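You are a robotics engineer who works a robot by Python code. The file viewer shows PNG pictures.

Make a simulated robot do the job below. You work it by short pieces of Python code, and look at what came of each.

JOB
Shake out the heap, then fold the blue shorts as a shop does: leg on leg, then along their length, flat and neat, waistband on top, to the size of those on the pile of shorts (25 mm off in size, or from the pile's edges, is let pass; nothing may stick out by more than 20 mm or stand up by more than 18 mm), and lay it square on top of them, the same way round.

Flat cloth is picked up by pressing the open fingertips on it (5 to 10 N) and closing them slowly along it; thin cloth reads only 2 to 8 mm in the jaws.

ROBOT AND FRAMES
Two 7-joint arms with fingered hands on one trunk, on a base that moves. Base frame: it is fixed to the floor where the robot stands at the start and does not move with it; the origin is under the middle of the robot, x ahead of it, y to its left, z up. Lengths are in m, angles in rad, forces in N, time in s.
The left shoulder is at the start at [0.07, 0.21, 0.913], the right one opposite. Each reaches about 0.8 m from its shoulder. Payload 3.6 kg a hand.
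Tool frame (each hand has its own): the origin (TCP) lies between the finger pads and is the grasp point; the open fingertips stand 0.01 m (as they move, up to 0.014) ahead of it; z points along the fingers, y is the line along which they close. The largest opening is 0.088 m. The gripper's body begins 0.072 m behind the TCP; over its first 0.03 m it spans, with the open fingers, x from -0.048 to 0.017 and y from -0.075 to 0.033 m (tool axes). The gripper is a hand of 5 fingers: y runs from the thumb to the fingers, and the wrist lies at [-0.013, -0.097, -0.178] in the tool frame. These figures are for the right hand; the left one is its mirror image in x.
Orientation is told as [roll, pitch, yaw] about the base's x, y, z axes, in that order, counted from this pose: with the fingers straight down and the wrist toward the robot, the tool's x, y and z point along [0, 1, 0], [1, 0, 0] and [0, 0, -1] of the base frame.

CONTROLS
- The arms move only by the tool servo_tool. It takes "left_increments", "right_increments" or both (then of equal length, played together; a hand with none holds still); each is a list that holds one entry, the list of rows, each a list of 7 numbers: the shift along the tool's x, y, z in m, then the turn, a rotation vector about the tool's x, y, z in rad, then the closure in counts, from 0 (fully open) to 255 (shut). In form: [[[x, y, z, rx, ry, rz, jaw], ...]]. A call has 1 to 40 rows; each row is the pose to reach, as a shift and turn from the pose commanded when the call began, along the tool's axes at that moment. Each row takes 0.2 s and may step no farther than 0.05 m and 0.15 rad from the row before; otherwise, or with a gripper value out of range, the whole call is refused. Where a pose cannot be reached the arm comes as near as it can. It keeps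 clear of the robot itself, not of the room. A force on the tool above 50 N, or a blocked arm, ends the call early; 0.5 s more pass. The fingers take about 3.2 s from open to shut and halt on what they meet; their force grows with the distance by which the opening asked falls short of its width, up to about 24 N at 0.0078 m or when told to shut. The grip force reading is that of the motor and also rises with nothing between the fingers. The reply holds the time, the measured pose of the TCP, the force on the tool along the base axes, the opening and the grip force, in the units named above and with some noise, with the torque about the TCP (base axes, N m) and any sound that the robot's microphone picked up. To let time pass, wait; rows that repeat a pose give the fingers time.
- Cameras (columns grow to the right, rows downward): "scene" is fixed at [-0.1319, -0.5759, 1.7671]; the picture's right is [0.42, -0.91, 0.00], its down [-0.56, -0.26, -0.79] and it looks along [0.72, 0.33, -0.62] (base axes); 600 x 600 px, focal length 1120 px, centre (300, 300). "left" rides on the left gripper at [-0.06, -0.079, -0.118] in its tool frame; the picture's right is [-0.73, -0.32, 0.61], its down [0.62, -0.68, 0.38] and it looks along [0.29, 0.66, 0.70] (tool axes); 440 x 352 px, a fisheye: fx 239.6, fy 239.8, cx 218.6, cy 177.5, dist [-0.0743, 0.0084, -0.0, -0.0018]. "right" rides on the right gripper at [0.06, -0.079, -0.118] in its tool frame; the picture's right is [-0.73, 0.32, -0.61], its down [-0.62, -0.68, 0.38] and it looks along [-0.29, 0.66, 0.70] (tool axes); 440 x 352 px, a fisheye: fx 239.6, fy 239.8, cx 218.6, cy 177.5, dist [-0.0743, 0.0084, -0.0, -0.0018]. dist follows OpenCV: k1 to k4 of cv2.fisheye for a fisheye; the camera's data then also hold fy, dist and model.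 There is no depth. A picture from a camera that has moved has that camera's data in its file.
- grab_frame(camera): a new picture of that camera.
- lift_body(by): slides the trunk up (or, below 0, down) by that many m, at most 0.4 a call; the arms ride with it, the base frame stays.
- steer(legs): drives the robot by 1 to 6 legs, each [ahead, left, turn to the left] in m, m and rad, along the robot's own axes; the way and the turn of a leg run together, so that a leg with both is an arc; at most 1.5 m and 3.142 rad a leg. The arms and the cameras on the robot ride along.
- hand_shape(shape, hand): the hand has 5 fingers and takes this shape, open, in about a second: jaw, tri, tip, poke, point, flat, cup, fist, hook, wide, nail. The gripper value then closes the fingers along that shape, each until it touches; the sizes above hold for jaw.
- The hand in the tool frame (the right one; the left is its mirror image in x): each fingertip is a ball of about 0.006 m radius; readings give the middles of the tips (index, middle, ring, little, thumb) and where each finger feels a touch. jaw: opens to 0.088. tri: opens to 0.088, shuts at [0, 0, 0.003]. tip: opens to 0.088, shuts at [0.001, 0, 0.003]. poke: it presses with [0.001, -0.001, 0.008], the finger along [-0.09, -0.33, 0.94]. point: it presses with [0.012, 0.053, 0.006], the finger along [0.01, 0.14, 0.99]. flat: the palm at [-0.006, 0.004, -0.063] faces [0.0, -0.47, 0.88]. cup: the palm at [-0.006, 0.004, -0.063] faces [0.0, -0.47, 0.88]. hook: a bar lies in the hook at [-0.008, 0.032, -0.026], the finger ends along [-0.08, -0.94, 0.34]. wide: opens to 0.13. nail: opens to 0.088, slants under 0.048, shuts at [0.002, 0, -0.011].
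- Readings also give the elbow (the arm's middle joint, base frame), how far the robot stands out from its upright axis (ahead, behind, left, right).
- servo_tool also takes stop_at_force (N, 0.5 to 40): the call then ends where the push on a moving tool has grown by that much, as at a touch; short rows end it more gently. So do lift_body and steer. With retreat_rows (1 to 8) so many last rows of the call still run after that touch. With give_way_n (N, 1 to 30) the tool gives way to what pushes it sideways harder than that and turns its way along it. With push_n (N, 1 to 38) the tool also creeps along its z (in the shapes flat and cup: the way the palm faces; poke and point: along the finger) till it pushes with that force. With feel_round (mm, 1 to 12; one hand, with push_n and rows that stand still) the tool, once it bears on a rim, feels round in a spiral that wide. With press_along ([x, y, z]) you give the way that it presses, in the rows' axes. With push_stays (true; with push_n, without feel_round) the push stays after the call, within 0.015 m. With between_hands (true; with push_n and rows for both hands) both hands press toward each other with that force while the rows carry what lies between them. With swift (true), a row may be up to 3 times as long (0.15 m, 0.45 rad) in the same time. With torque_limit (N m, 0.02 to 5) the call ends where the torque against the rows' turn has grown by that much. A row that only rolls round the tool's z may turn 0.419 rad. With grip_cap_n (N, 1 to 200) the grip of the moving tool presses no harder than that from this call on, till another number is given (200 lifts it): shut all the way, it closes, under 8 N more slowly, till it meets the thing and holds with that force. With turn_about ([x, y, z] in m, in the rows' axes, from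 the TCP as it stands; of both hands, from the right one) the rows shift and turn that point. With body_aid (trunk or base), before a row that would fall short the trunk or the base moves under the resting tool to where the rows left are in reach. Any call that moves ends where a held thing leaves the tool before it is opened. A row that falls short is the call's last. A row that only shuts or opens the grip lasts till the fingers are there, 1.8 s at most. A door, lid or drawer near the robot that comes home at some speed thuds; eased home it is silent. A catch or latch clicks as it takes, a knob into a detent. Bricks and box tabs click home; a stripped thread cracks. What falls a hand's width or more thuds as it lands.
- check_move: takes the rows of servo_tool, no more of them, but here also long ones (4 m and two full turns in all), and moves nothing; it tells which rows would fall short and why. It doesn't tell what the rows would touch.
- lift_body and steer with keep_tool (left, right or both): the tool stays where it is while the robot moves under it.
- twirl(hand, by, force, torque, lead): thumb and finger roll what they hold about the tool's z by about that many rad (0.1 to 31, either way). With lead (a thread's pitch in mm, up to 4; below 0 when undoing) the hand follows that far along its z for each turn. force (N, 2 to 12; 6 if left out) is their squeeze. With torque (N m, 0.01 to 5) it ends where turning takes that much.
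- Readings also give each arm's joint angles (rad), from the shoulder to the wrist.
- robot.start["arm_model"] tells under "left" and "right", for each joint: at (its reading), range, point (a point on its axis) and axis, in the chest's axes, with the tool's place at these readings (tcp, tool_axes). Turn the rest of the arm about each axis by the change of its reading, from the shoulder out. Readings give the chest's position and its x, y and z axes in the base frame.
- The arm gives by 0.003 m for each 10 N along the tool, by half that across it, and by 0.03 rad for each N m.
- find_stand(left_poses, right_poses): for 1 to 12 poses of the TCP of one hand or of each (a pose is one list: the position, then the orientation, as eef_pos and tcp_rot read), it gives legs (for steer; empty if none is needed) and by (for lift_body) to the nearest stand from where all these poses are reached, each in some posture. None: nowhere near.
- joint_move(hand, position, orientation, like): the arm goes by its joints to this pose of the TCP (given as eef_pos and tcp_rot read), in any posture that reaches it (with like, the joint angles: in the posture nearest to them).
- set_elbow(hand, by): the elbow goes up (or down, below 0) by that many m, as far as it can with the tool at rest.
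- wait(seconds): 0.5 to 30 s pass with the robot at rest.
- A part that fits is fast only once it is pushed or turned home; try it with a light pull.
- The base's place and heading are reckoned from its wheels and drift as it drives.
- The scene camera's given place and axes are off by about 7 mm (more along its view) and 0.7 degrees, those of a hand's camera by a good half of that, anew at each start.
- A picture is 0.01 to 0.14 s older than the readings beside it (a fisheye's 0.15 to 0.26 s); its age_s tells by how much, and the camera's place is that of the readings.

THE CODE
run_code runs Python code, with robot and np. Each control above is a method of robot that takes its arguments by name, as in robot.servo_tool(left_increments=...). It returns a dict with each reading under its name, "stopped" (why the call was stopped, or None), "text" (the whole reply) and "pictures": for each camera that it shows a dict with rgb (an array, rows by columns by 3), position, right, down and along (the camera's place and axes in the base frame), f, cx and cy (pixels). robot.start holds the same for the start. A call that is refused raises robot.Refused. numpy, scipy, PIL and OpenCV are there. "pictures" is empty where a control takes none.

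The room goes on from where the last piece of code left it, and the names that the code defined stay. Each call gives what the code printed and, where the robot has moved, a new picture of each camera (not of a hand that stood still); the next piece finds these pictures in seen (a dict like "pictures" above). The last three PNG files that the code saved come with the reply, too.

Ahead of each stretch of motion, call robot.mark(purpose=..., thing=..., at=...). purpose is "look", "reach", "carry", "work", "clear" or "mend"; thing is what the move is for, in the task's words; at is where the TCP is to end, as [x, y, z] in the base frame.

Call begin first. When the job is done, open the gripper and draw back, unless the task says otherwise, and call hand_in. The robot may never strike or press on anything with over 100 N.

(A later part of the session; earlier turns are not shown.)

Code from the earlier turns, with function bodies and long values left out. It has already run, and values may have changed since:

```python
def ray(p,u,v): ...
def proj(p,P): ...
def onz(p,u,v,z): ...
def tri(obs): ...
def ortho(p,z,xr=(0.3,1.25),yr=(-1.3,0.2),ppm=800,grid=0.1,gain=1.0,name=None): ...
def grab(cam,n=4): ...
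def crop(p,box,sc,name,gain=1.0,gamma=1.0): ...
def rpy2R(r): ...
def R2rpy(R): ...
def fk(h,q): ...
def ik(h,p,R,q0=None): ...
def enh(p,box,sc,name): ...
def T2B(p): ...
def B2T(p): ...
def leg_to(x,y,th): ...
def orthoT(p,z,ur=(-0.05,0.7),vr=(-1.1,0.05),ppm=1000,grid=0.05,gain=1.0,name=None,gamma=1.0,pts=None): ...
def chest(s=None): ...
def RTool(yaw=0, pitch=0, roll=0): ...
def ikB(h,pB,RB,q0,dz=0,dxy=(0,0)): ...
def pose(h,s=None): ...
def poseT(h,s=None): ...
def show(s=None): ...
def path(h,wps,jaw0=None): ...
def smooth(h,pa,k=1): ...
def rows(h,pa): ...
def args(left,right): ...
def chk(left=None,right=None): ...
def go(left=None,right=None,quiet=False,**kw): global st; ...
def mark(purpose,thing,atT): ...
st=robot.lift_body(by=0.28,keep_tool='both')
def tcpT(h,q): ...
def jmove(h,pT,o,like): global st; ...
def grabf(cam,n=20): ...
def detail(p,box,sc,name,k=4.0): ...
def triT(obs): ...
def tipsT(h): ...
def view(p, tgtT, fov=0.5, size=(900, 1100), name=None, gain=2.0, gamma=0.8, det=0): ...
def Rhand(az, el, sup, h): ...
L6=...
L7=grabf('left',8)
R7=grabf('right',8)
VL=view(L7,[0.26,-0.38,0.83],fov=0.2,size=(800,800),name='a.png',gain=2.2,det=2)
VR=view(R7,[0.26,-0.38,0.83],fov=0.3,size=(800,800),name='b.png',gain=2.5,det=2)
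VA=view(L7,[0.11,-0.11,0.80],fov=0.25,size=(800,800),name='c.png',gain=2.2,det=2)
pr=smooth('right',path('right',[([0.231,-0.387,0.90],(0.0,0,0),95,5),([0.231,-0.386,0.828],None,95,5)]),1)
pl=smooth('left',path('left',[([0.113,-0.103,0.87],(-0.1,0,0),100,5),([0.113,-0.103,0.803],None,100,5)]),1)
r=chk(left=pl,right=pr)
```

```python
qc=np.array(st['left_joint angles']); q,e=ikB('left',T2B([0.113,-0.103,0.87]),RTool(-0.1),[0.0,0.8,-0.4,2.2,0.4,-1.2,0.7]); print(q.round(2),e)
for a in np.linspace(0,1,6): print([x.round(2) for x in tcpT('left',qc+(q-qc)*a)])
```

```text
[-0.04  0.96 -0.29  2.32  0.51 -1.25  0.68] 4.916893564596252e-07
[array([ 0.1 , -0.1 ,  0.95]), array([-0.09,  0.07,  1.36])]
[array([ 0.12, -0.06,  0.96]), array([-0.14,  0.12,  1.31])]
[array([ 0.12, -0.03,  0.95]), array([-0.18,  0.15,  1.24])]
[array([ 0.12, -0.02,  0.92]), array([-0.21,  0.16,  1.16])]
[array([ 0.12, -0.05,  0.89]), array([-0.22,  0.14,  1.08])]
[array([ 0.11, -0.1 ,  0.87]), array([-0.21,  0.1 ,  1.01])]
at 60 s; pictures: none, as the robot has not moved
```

```python
mark('reach','waistband corners of the blue shorts',[0.113,-0.103,0.80])
jmove('left',[0.113,-0.103,0.87],(-0.1,0,0),q)
pr=smooth('right',path('right',[([0.231,-0.387,0.90],(0.0,0,0),95,5),([0.231,-0.386,0.828],None,95,5)]),1)
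pl=smooth('left',path('left',[([0.113,-0.103,0.84],(-0.1,0,0),100,6),([0.113,-0.103,0.803],None,100,4)]),1)
r=chk(left=pl,right=pr)
if r['text'].startswith('every'):
    go(left=pl,right=pr); print(tipsT('left'),tipsT('right'))
    L8=grab('left',4); R8=grab('right',4)
    crop(R8,(60,80,320,340),3.5,'a.png',gain=2.5); crop(L8,(120,80,380,340),3.5,'b.png',gain=2.2)
```

```text
t 62.9 stopped None
left T [ 0.1138 -0.1031  0.8706] ypr [-0.103 -0.    -0.002] F [0.4 0.3 0.5] open 0.0877 gf 0.0 q [-0.04, 0.979, -0.29, 2.321, 0.52, -1.239, 0.693]
right T [ 0.152  -0.4695  0.9495] ypr [ 0.004 -0.051  0.   ] F [-0.1  0.3  0. ] open 0.0807 gf 0.1 q [1.95, 0.646, -2.257, 2.318, 0.728, -1.183, 1.944]
every row is in reach
left fingertips at the last pose, as now bent (base frame): [[0.682, -0.077, 0.8], [0.682, -0.063, 0.799], [0.68, -0.049, 0.802], [0.677, -0.036, 0.818], [0.583, -0.081, 0.801]]
right fingertips at the last pose, as now bent (base frame): [[0.849, -0.317, 0.827], [0.852, -0.332, 0.826], [0.857, -0.345, 0.828], [0.855, -0.359, 0.844], [0.753, -0.342, 0.828]]
t 65.4 stopped None
left T [ 0.1126 -0.1025  0.8028] ypr [-0.101  0.    -0.002] F [ 0.6 -0.3  0.6] open 0.0525 gf 0.1 q [-0.115, 0.897, -0.363, 2.173, 0.375, -1.07, 0.663]
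right T [ 0.2309 -0.3854  0.828 ] ypr [ 0.     0.002 -0.004] F [0.1 0.7 0.7] open 0.0566 gf 0.1 q [1.564, 0.286, -2.18, 1.698, 0.703, -1.031, 1.878]
  > left joints allow a turn about the tool's z of: [4.014, -0.349]
  > right joints allow a turn about the tool's z of: [1.571, -0.873]
[[ 0.1444 -0.1111  0.8002]
 [ 0.145  -0.097   0.7997]
 [ 0.1482 -0.0823  0.803 ]
 [ 0.1503 -0.0701  0.8136]
 [ 0.0793 -0.099   0.8001]] [[ 0.2649 -0.3804  0.8245]
 [ 0.2652 -0.3937  0.8249]
 [ 0.2649 -0.4087  0.8271]
 [ 0.2659 -0.4212  0.8375]
 [ 0.1969 -0.3851  0.8253]]
at 65 s; pictures: scene, right, left, a.png, b.png
```

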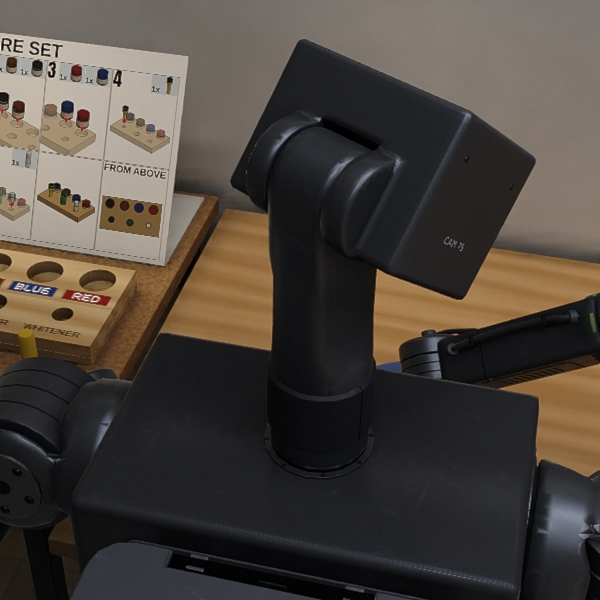

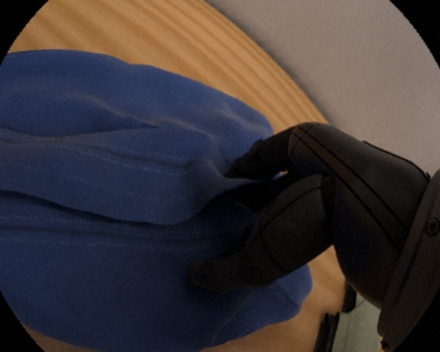

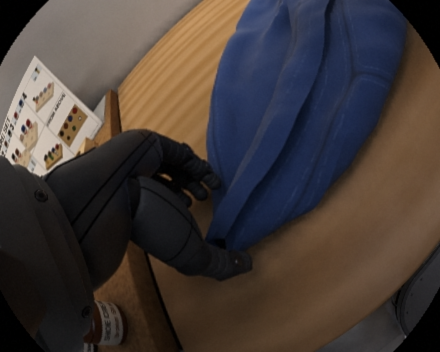

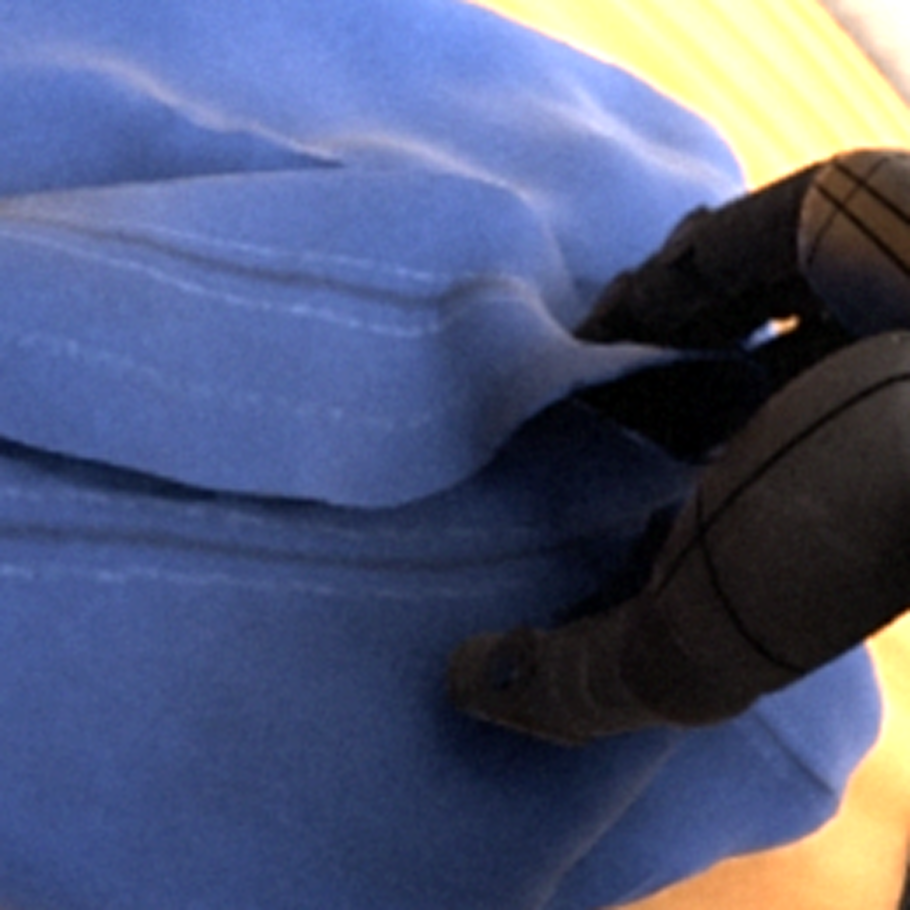

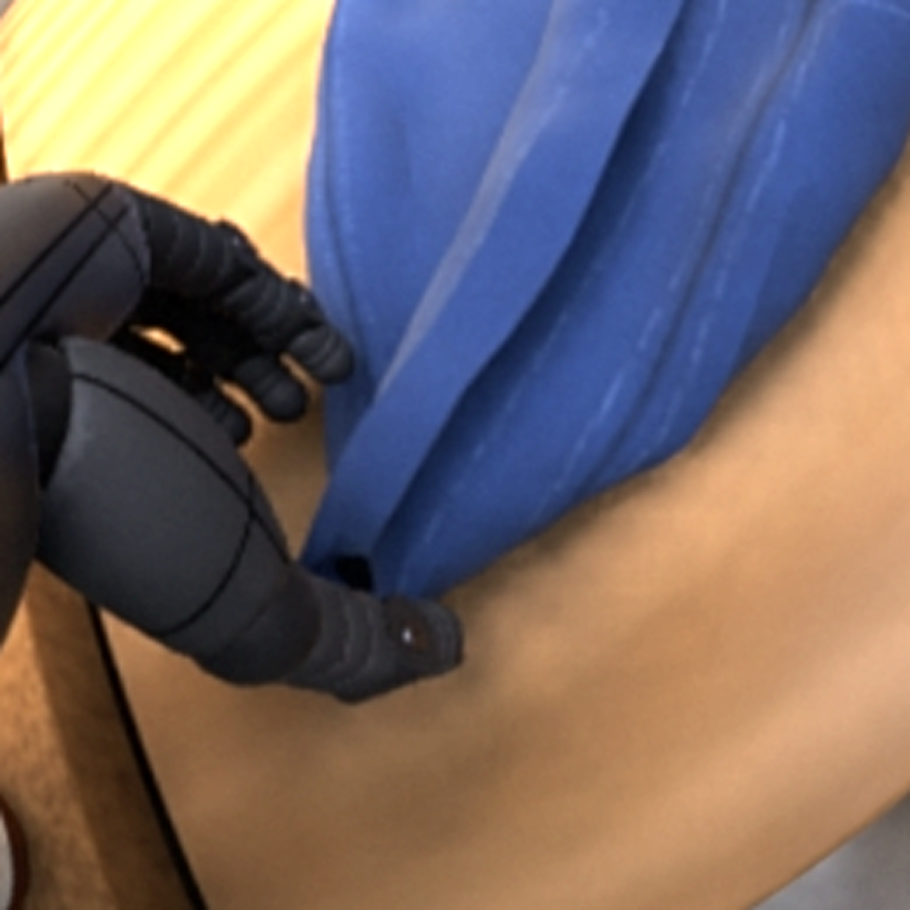

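```python
mark('work','pinch both waistband corners',[0.113,-0.102,0.796])
pl=path('left',[([0.113,-0.102,0.796],None,115,2),(None,None,255,9),(None,None,255,2)])
pr=path('right',[([0.231,-0.392,0.826],None,110,2),(None,None,255,9),(None,None,255,2)])
go(left=pl,right=pr)
print(st['left_fingertips'],st['right_fingertips'])
L8=grab('left',3); R8=grab('right',3)
crop(R8,(60,80,320,340),3.5,'a.png',gain=2.5); crop(L8,(120,80,380,340),3.5,'b.png',gain=2.2)
```

```text
t 70.6 stopped None
left T [ 0.1127 -0.1022  0.7963] ypr [-0.101  0.    -0.002] F [ 0.7 -0.1  0.9] open 0.0059 gf 23.8 q [-0.119, 0.888, -0.37, 2.157, 0.365, -1.054, 0.66]
right T [ 0.2312 -0.3921  0.826 ] ypr [ 0.     0.002 -0.004] F [-0.4  0.7  0.5] open 0.0048 gf 23.9 q [1.562, 0.305, -2.183, 1.705, 0.691, -1.025, 1.876]
  > left joints allow a turn about the tool's z of: [4.014, -0.349]
  > right joints allow a turn about the tool's z of: [1.571, -0.873]
[[-0.0056, 0.0104, 0.0042], [0.0088, 0.0083, 0.0019], [0.0231, 0.0033, -0.0005], [0.037, 0.0063, -0.0104], [-0.0012, -0.001, -0.0007]] [[0.0042, 0.0118, 0.0046], [-0.0102, 0.0086, 0.0025], [-0.0224, 0.0043, 0.0007], [-0.0353, 0.0057, -0.01], [-0.0007, 0.0029, -0.0023]]
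at 71 s; pictures: scene, right, left, a.png, b.png
```

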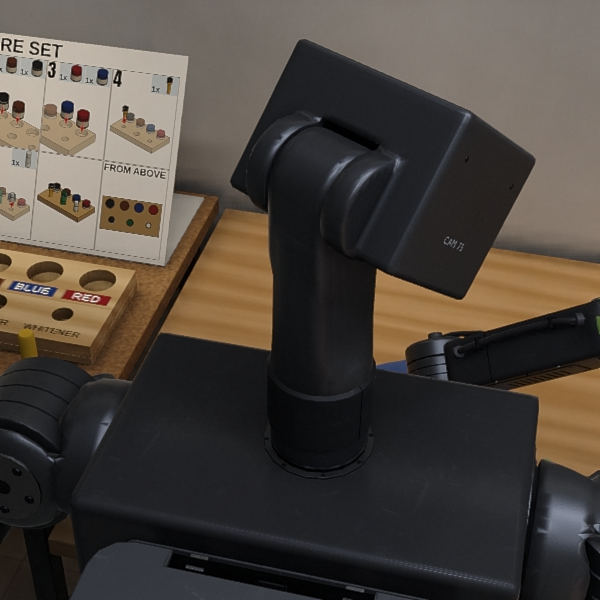

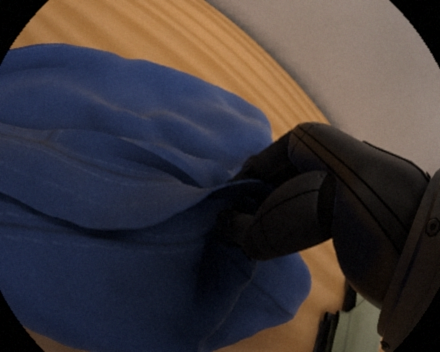

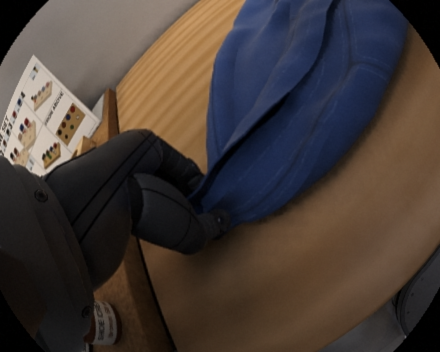

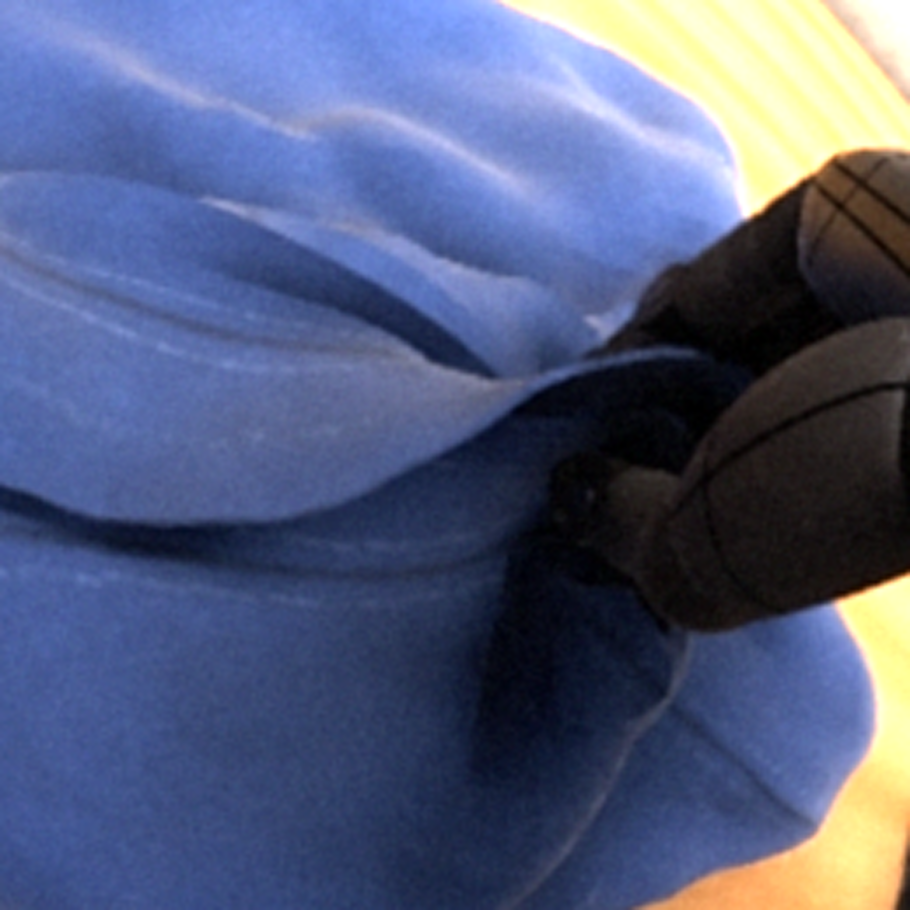

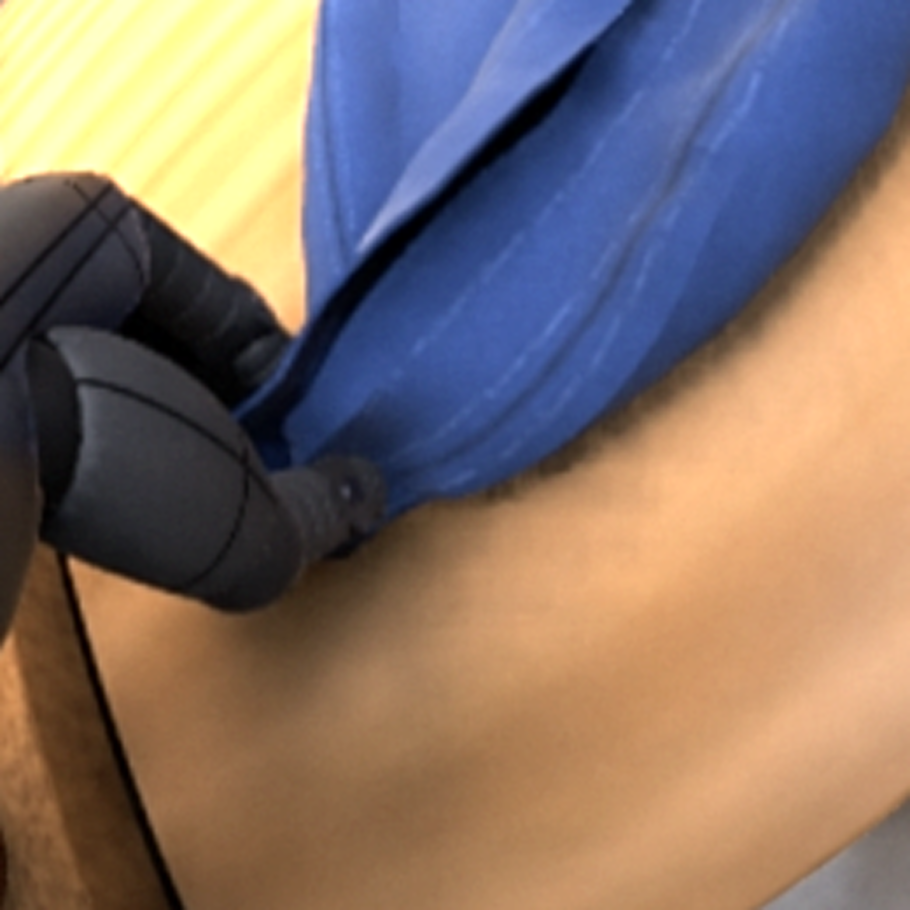

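```python
VC=-0.31; HW=0.159
pl=smooth('left',path('left',[([0.15,-0.115,0.92],(-0.1,-0.1,0),None,4),([0.22,VC+HW,1.10],(-0.05,-0.35,0),None,6),([0.24,VC+HW,1.30],(0,-0.6,0),None,7)]),2)
pr=smooth('right',path('right',[([0.235,-0.418,0.93],(0,-0.1,0),None,4),([0.235,VC-HW,1.10],(0,-0.35,0),None,6),([0.24,VC-HW,1.30],(0,-0.6,0),None,7)]),2)
print([round(np.linalg.norm(a[0]-b[0]),3) for a,b in zip(pl,pr)])
r=chk(left=pl,right=pr)
if r['text'].startswith('every'):
    mark('work','shake out the blue shorts',[0.24,VC,1.30])
    go(left=pl,right=pr)
    L9=grab('left',2); R9=grab('right',2)
    view(L9,[0.24,-0.28,1.15],fov=0.95,size=(900,900),name='a.png',gain=2.5,det=1)
    view(R9,[0.24,-0.34,1.15],fov=0.95,size=(900,900),name='b.png',gain=2.5,det=1)
```

```text
[np.float64(0.314), np.float64(0.314), np.float64(0.314), np.float64(0.314), np.float64(0.314), np.float64(0.314), np.float64(0.315), np.float64(0.315), np.float64(0.317), np.float64(0.318), np.float64(0.318), np.float64(0.318), np.float64(0.318), np.float64(0.318), np.float64(0.318), np.float64(0.318), np.float64(0.318)]
every row is in reach
left fingertips at the last pose, as now bent (base frame): [[0.779, -0.104, 1.301], [0.773, -0.091, 1.302], [0.767, -0.078, 1.301], [0.759, -0.066, 1.31], [0.766, -0.104, 1.299]]
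right fingertips at the last pose, as now bent (base frame): [[0.836, -0.407, 1.303], [0.837, -0.422, 1.303], [0.834, -0.437, 1.301], [0.832, -0.451, 1.312], [0.828, -0.416, 1.303]]
t 75.4 stopped None
left T [ 0.2401 -0.1528  1.2989] ypr [ 0.    -0.599  0.005] F [ 0.3  0.1 -2.6] open 0.003 gf 23.9 q [1.974, 1.014, -1.325, 2.103, 0.948, -1.381, 1.091]
right T [ 0.2384 -0.4715  1.3001] ypr [-0.002 -0.6    0.003] F [-0.6  1.4 -2. ] open 0.0026 gf 24.0 q [2.466, 0.731, -1.894, 2.073, 1.042, -1.237, 1.482]
  > left joints allow a turn about the tool's z of: [2.094, -1.571]
  > right joints allow a turn about the tool's z of: [1.571, -2.269]
at 75 s; pictures: scene, right, left, a.png, b.png
```

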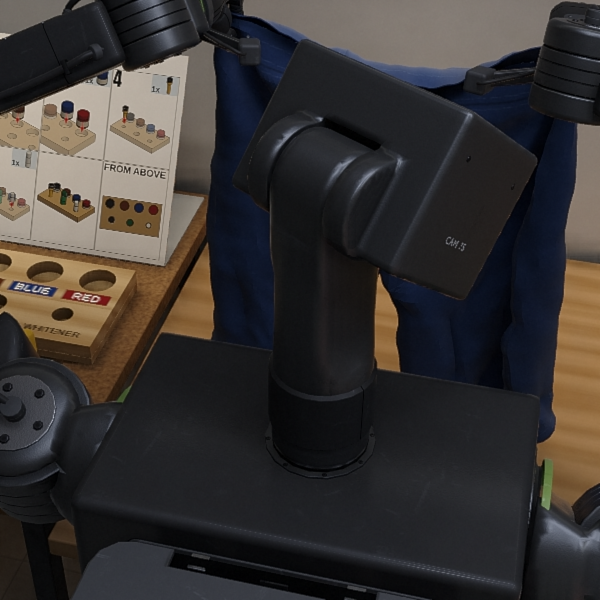

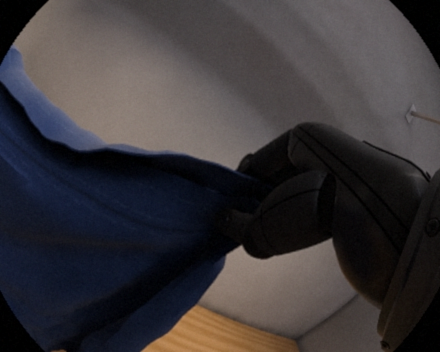

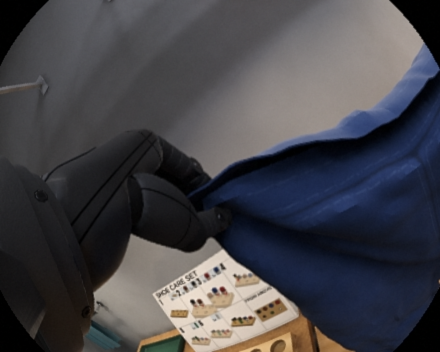

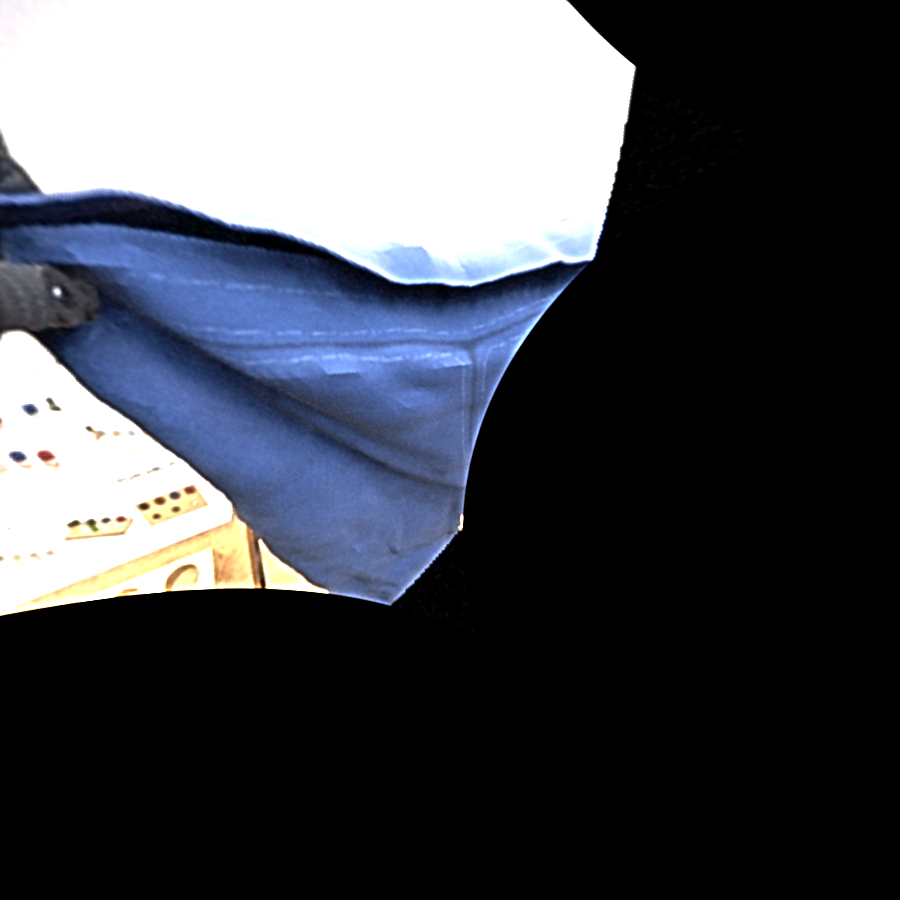

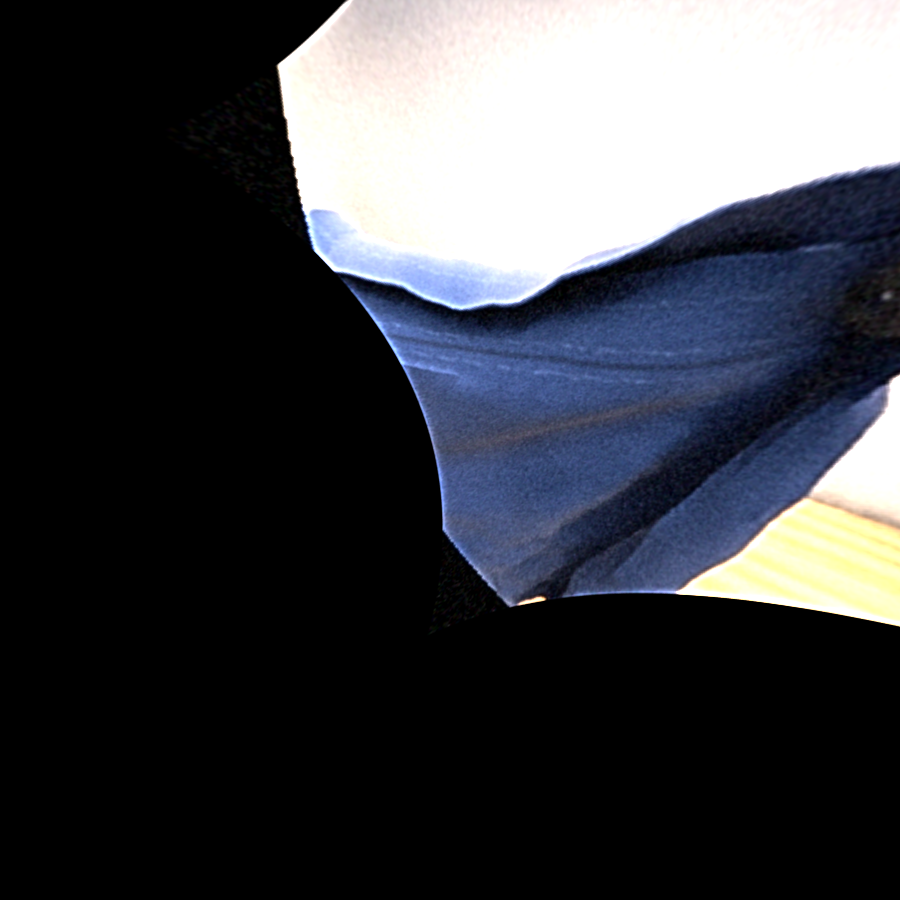

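```python
HW=0.166
def both(wps,hw=None,vc=None):
    hw=HW if hw is None else hw; vc=VC if vc is None else vc
    pl=path('left',[([u,vc+hw,z],(0,p,0),None,n) for u,z,p,n in wps]); pr=path('right',[([u,vc-hw,z],(0,p,0),None,n) for u,z,p,n in wps])
    return pl,pr
pl,pr=both([(0.24,1.33,-0.6,3)])
mark('work','shake out the blue shorts',[0.24,VC,1.33])
go(left=pl,right=pr)
print(st['left_wrist_force'],st['right_wrist_force'])
L9=grab('left',1); R9=grab('right',1)
view(L9,[0.24,-0.28,1.25],fov=0.7,size=(900,700),name='a.png',gain=2.5,det=1)
view(R9,[0.24,-0.34,1.25],fov=0.7,size=(900,700),name='b.png',gain=2.5,det=1)
```

```text
t 76.6 stopped None
left T [ 0.239  -0.144   1.3304] ypr [ 0.006 -0.599 -0.005] F [ 1.1 -0.6 -2.6] open 0.003 gf 24.2 q [2.11, 1.009, -1.398, 2.026, 1.044, -1.351, 1.045]
right T [ 0.2393 -0.4756  1.3297] ypr [-0.002 -0.6    0.003] F [-0.7  1.8 -1.7] open 0.0026 gf 23.9 q [2.499, 0.726, -1.866, 1.998, 1.119, -1.23, 1.393]
  > left joints allow a turn about the tool's z of: [1.92, -1.396]
  > right joints allow a turn about the tool's z of: [1.396, -2.094]
[1.2, -0.4, -2.6] [-1.0, 1.6, -1.7]
at 77 s; pictures: scene, right, left, a.png, b.png
```

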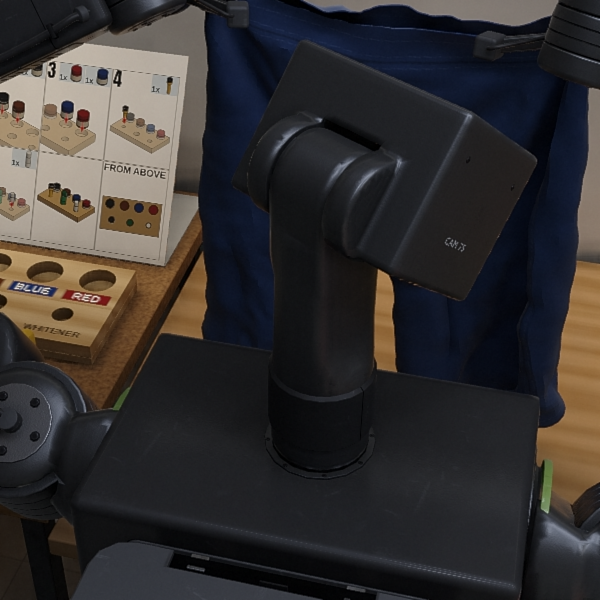

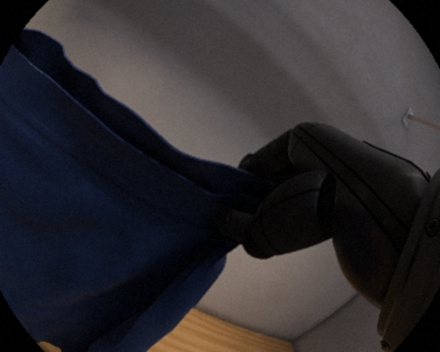

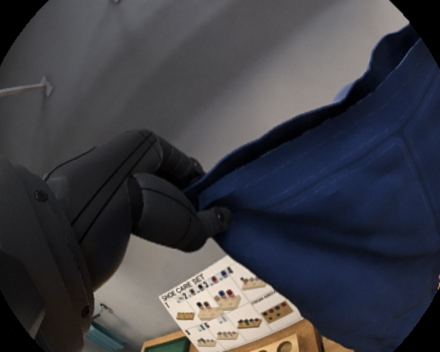

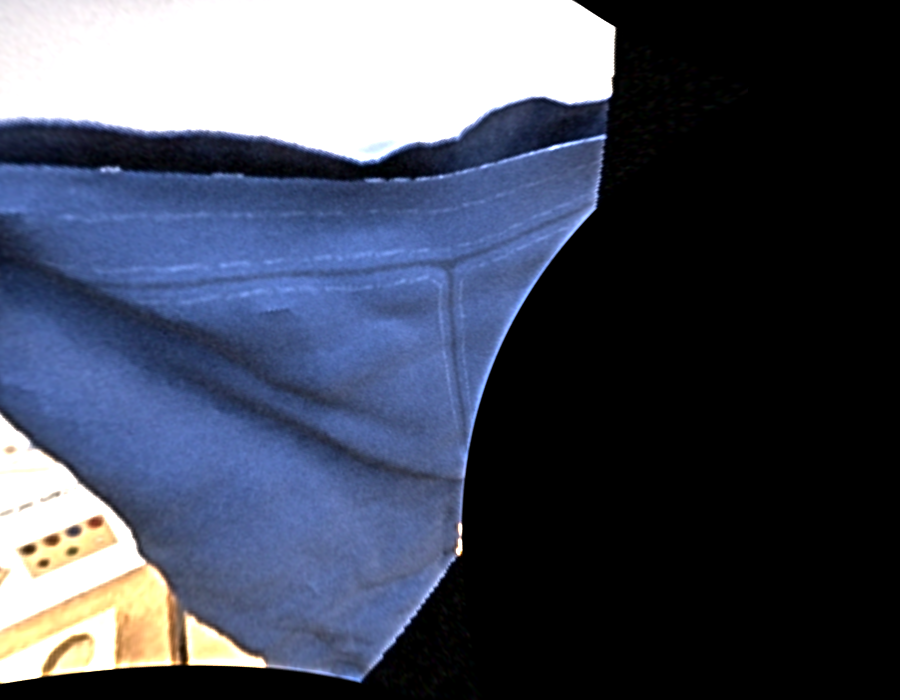

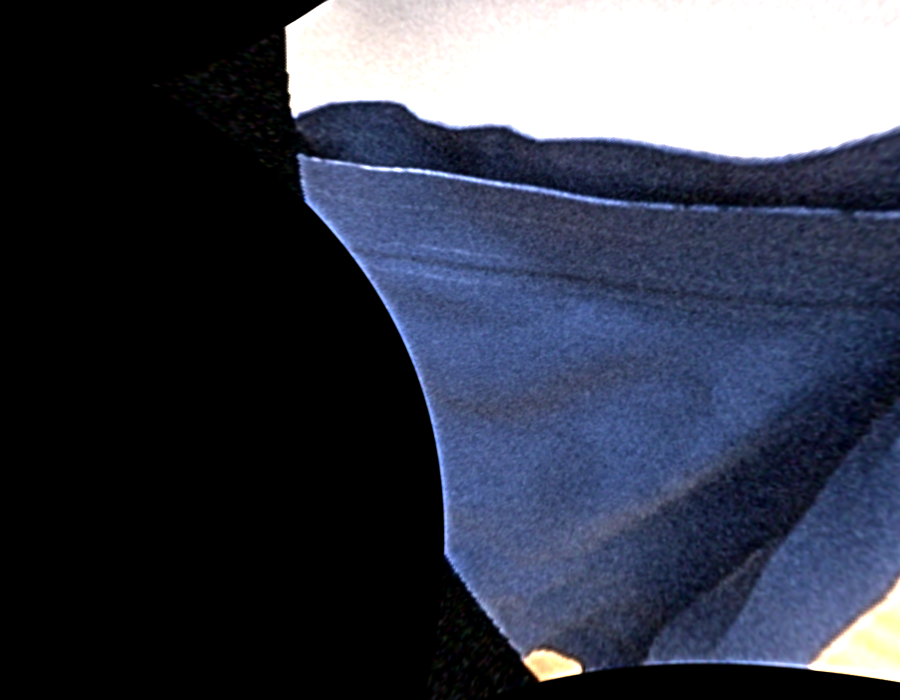

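```python
pl,pr=both([(0.26,1.38,-0.6,1),(0.23,1.29,-0.6,1),(0.26,1.38,-0.6,1),(0.23,1.29,-0.6,1),(0.26,1.38,-0.6,1),(0.24,1.31,-0.6,1),(0.24,1.31,-0.6,2)])
mark('work','shake out the blue shorts',[0.24,VC,1.31])
go(left=pl,right=pr,swift=True)
S9=grab('scene',1)
for n,px in (('FL',(160,335)),('FR',(538,395)),('BL',(78,505))): print(n,[(B2T(onz(S9,*px,z))-B2T(st['chest position']))[:2].round(3) for z in (1.25,1.28)])
```

```text
t 78.7 stopped None
left T [ 0.2404 -0.1439  1.3099] ypr [-0.01  -0.604  0.009] F [ 1.   0.1 -2.2] open 0.003 gf 23.7 q [2.267, 1.042, -1.644, 2.077, 1.038, -1.236, 1.124]
right T [ 0.2403 -0.477   1.3103] ypr [-0.001 -0.602  0.004] F [ 0.2  1.9 -2. ] open 0.0026 gf 23.6 q [2.534, 0.724, -1.955, 2.046, 1.086, -1.185, 1.466]
  > left joints allow a turn about the tool's z of: [1.92, -1.571]
  > right joints allow a turn about the tool's z of: [1.571, -2.269]
FL [array([0.14 , 0.154]), array([0.106, 0.139])]
FR [array([ 0.14 , -0.116]), array([ 0.107, -0.114])]
BL [array([-0.025,  0.149]), array([-0.049,  0.135])]
at 79 s; pictures: scene, right, left
```

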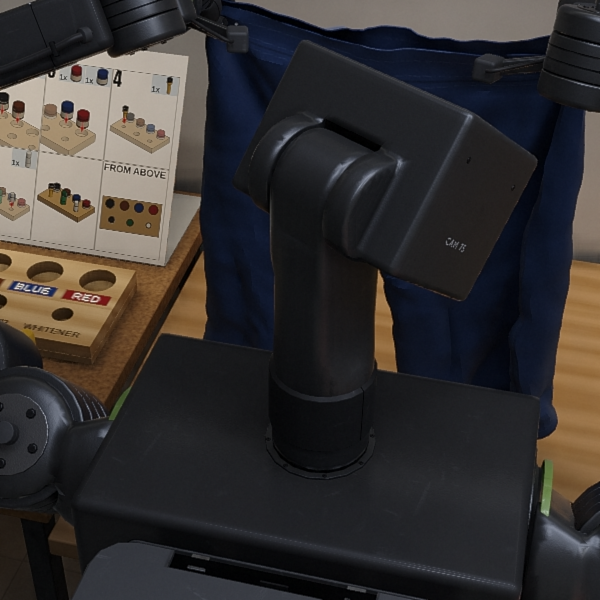

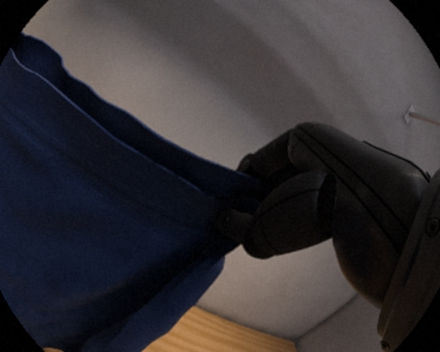

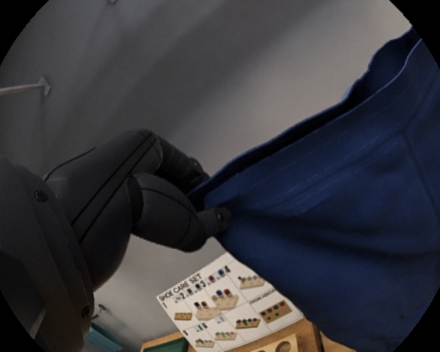

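```python
mark('work','spread the blue shorts flat',[-0.01,VC,1.31])
st=robot.steer(legs=[[-0.25,0,0]]); show(); print(st['robot x, y, heading'],B2T(st['chest position']))
VC=-0.315
pl,pr=both([(-0.075,1.27,-0.55,3),(-0.08,1.05,-0.3,7),(-0.05,0.90,-0.15,5),(0.04,0.845,-0.1,4),(0.14,0.84,-0.1,4)])
pl=smooth('left',pl,2); pr=smooth('right',pr,2)
chk(left=pl,right=pr)
```

```text
t 81.3 stopped None
left T [-0.0066 -0.1448  1.3094] ypr [-0.01  -0.602  0.009] F [ 0.6 -0.3 -2.4] open 0.003 gf 24.1 q [2.267, 1.042, -1.644, 2.075, 1.038, -1.236, 1.124]
right T [-0.0067 -0.4777  1.3099] ypr [-0.001 -0.6    0.003] F [-0.7  1.3 -1.3] open 0.0026 gf 24.3 q [2.534, 0.724, -1.955, 2.046, 1.086, -1.185, 1.464]
[0.0332, -0.4537, 0.194] [-0.54207554 -0.35857708  1.1927    ]
every row is in reach
left fingertips at the last pose, as now bent (base frame): [[0.681, -0.12, 0.837], [0.675, -0.107, 0.838], [0.667, -0.094, 0.841], [0.665, -0.082, 0.851], [0.669, -0.119, 0.841]]
right fingertips at the last pose, as now bent (base frame): [[0.741, -0.435, 0.838], [0.743, -0.451, 0.838], [0.739, -0.465, 0.84], [0.741, -0.476, 0.851], [0.735, -0.442, 0.843]]
at 81 s; pictures: scene, right, left
```

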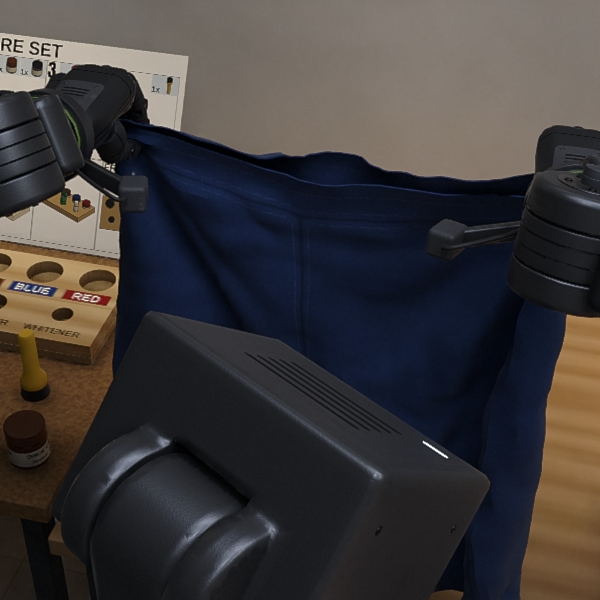

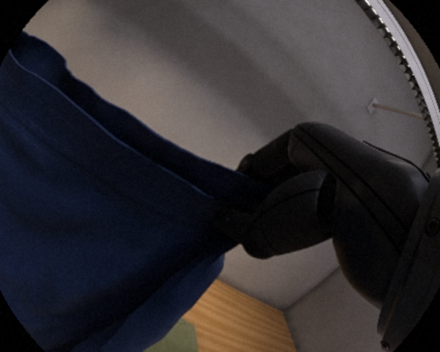

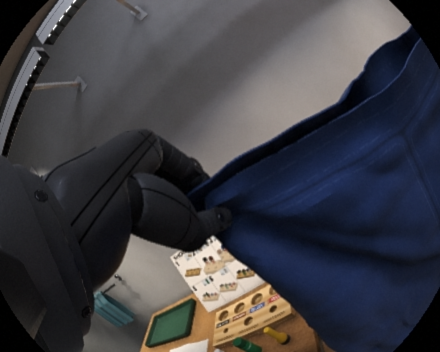

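```python
mark('work','spread the blue shorts flat',[0.14,VC,0.84])
go(left=pl,right=pr)
L9=grab('left',2); R9=grab('right',2)
orthoT(L9,0.80,ur=(-0.15,0.3),vr=(-0.65,0.0),ppm=1400,gain=2.0,name='a.png')
orthoT(R9,0.80,ur=(-0.15,0.3),vr=(-0.65,0.0),ppm=1400,gain=2.0,name='b.png')
```

```text
t 87.5 stopped None
left T [ 0.1401 -0.1489  0.8399] ypr [-0.002 -0.105  0.   ] F [-0.8 -0.8 -0.8] open 0.003 gf 23.9 q [1.497, 0.52, -2.114, 1.164, 0.878, -0.531, 1.272]
right T [ 0.1401 -0.4811  0.8406] ypr [-0.    -0.103 -0.002] F [-1.5  0.8 -0.1] open 0.0026 gf 23.5 q [1.497, 0.34, -2.119, 1.136, 0.853, -0.642, 1.412]
  > left joints allow a turn about the tool's z of: [0.175, -1.222]
  > right joints allow a turn about the tool's z of: [1.047, -0.349]
at 88 s; pictures: scene, right, left, a.png, b.png
```

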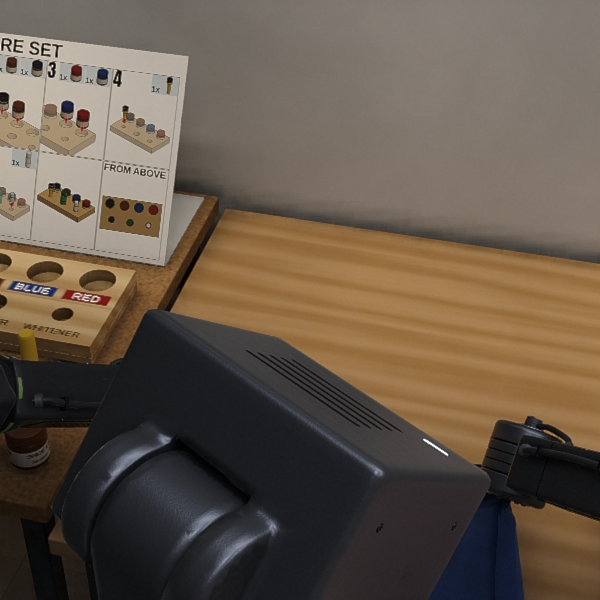

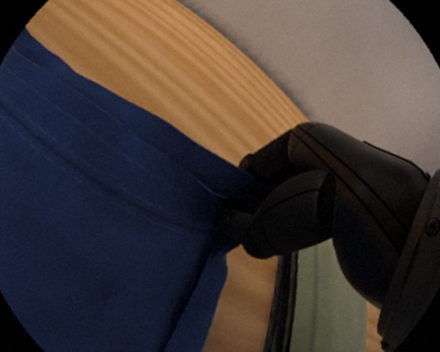

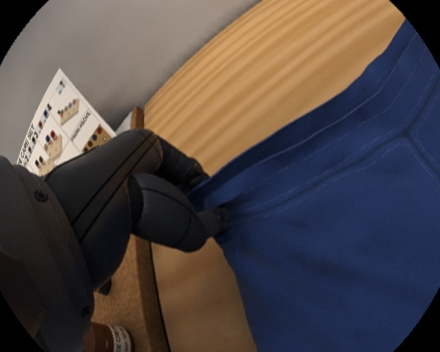

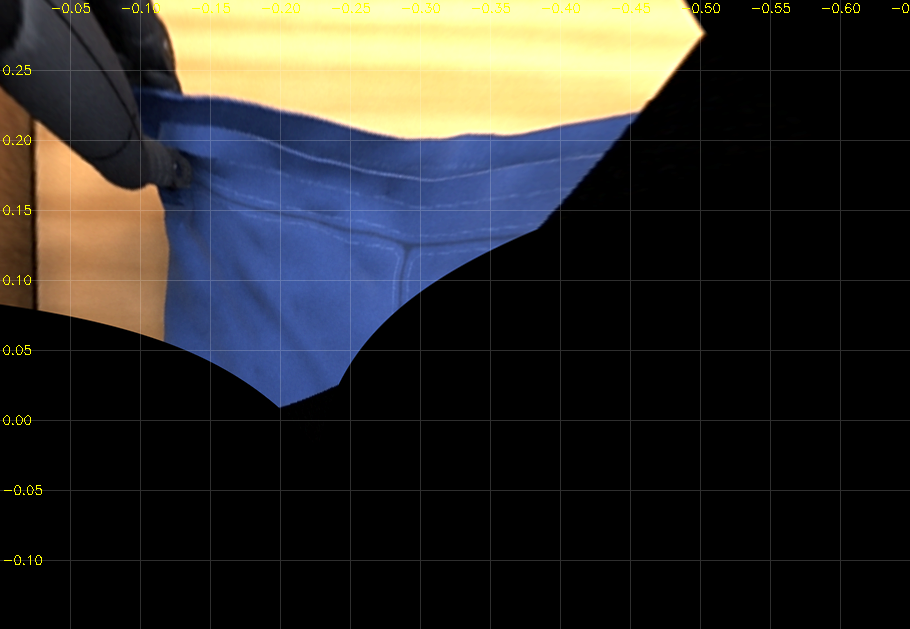

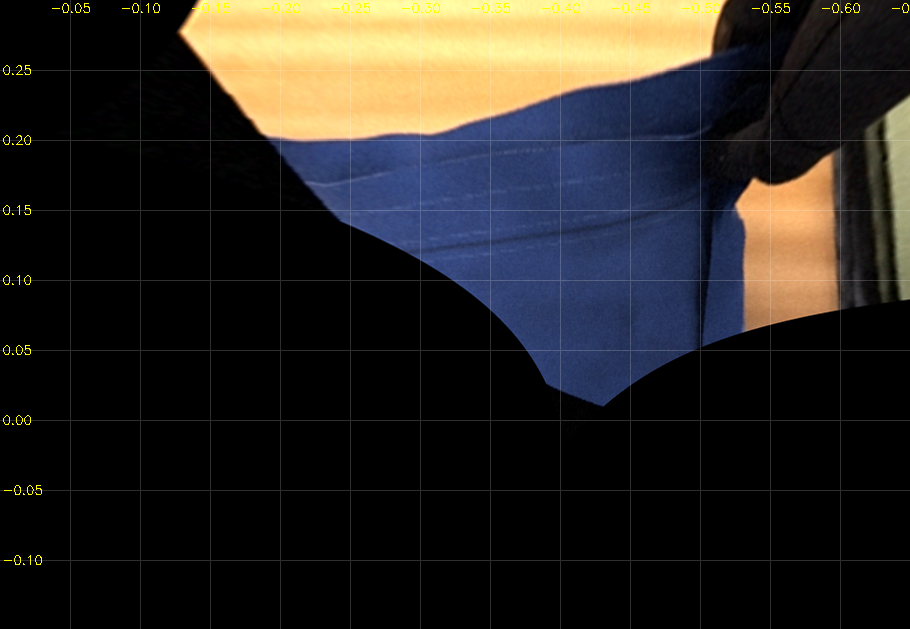

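```python
mark('work','spread the blue shorts flat',[0.47,VC,0.84])
st=robot.steer(legs=[[0.33,0,0]]); show(); print(st['robot x, y, heading'],B2T(st['chest position']))
L9=grab('left',2); R9=grab('right',2)
orthoT(L9,0.79,ur=(0.2,0.7),vr=(-0.7,0.05),ppm=1200,gain=1.6,name='a.png')
orthoT(R9,0.79,ur=(0.2,0.7),vr=(-0.7,0.05),ppm=1200,gain=1.6,name='b.png')
```

```text
t 90.6 stopped None
left T [ 0.4713 -0.1455  0.8391] ypr [ 0.002 -0.103 -0.   ] F [ 0.1 -0.5 -0.1] open 0.003 gf 23.9 q [1.496, 0.518, -2.114, 1.164, 0.878, -0.529, 1.272]
right T [ 0.4722 -0.4774  0.8402] ypr [ 0.004 -0.101 -0.002] F [0.2 0.7 0.1] open 0.0026 gf 24.5 q [1.497, 0.34, -2.119, 1.14, 0.853, -0.644, 1.412]
[0.3587, -0.3868, 0.197] [-0.20936041 -0.35790113  1.1935    ]
at 91 s; pictures: scene, right, left, a.png, b.png
```

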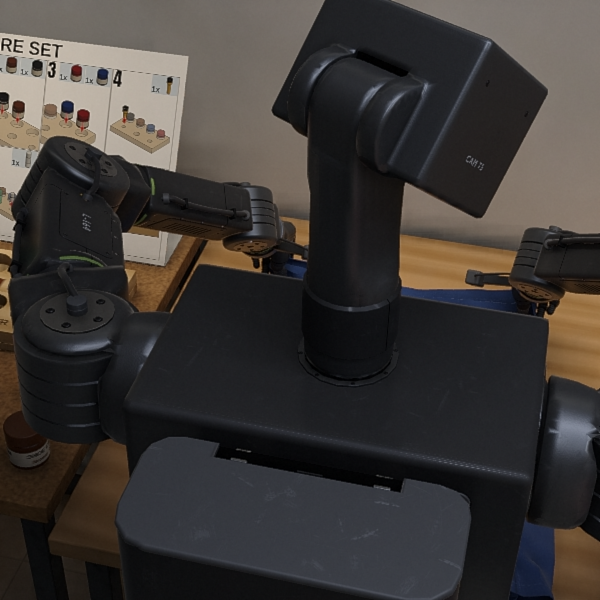

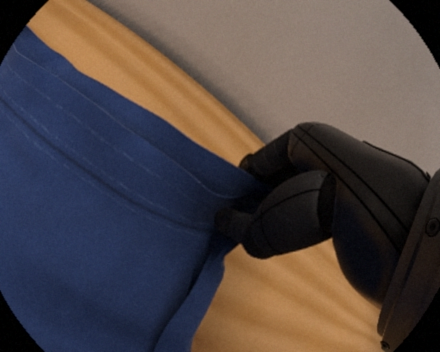

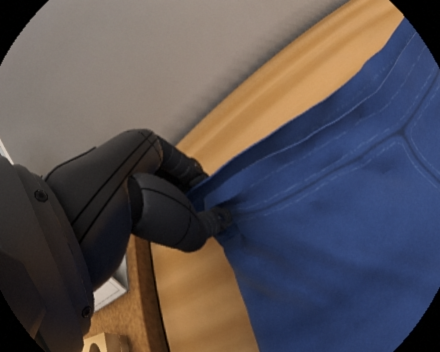

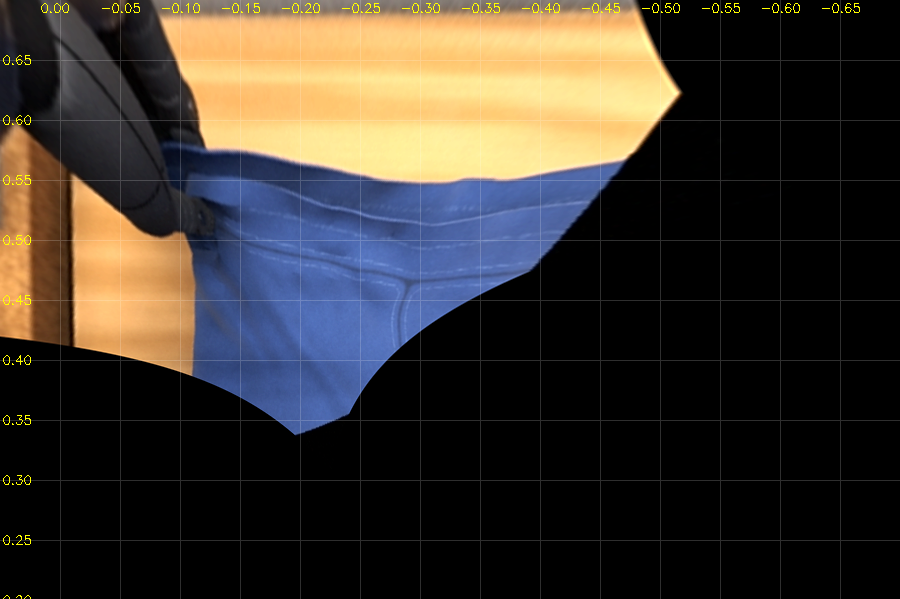

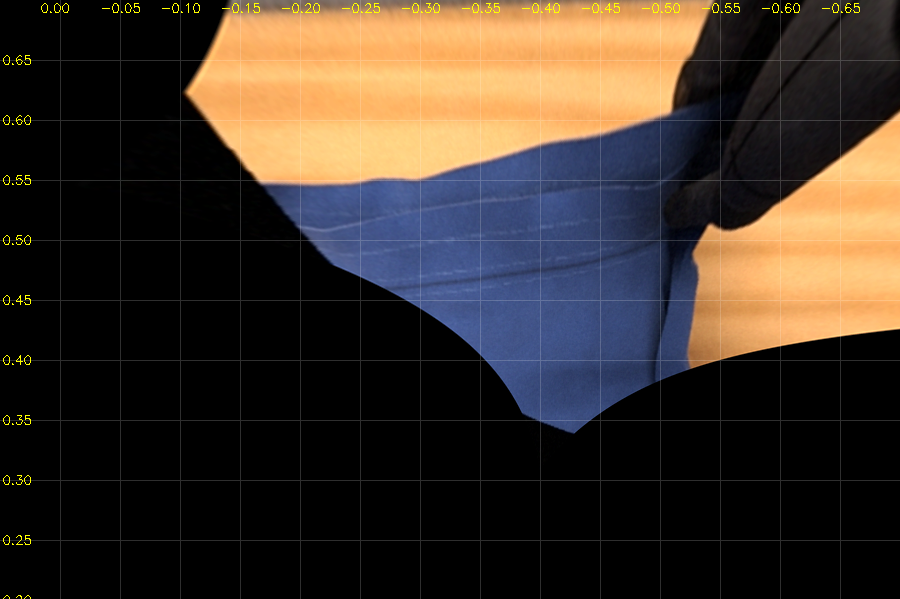

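```python
VC=-0.3115
print(B2T(onz(seen['scene'],553,590,0.79)),B2T(onz(seen['scene'],553,535,0.79)))
pl,pr=both([(0.478,0.808,0.15,4)])
pl+=[(pl[-1][0],pl[-1][1],j) for j in (150,40,0)]; pr+=[(pr[-1][0],pr[-1][1],j) for j in (150,40,0)]
chk(left=pl,right=pr)
pl2,pr2=both([(0.478,0.808,0.15,4),(0.50,0.82,0.0,2),(0.505,0.86,-0.05,2)])
chk(left=pl2,right=pr2)
```

```text
[ 0.05674201 -0.53352907  0.79      ] [ 0.13257291 -0.52878305  0.79      ]
every row is in reach
left fingertips at the last pose, as now bent (base frame): [[1.011, -0.053, 0.803], [1.004, -0.04, 0.805], [0.997, -0.027, 0.809], [0.997, -0.015, 0.818], [1.0, -0.052, 0.81]]
right fingertips at the last pose, as now bent (base frame): [[1.071, -0.368, 0.803], [1.073, -0.383, 0.804], [1.07, -0.397, 0.807], [1.075, -0.409, 0.818], [1.066, -0.375, 0.81]]
every row is in reach
left fingertips at the last pose, as now bent (base frame): [[1.038, -0.048, 0.857], [1.031, -0.035, 0.858], [1.024, -0.022, 0.861], [1.022, -0.01, 0.871], [1.026, -0.047, 0.862]]
right fingertips at the last pose, as now bent (base frame): [[1.098, -0.362, 0.857], [1.1, -0.378, 0.858], [1.096, -0.392, 0.86], [1.099, -0.404, 0.871], [1.092, -0.37, 0.863]]
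at 91 s; pictures: scene
```

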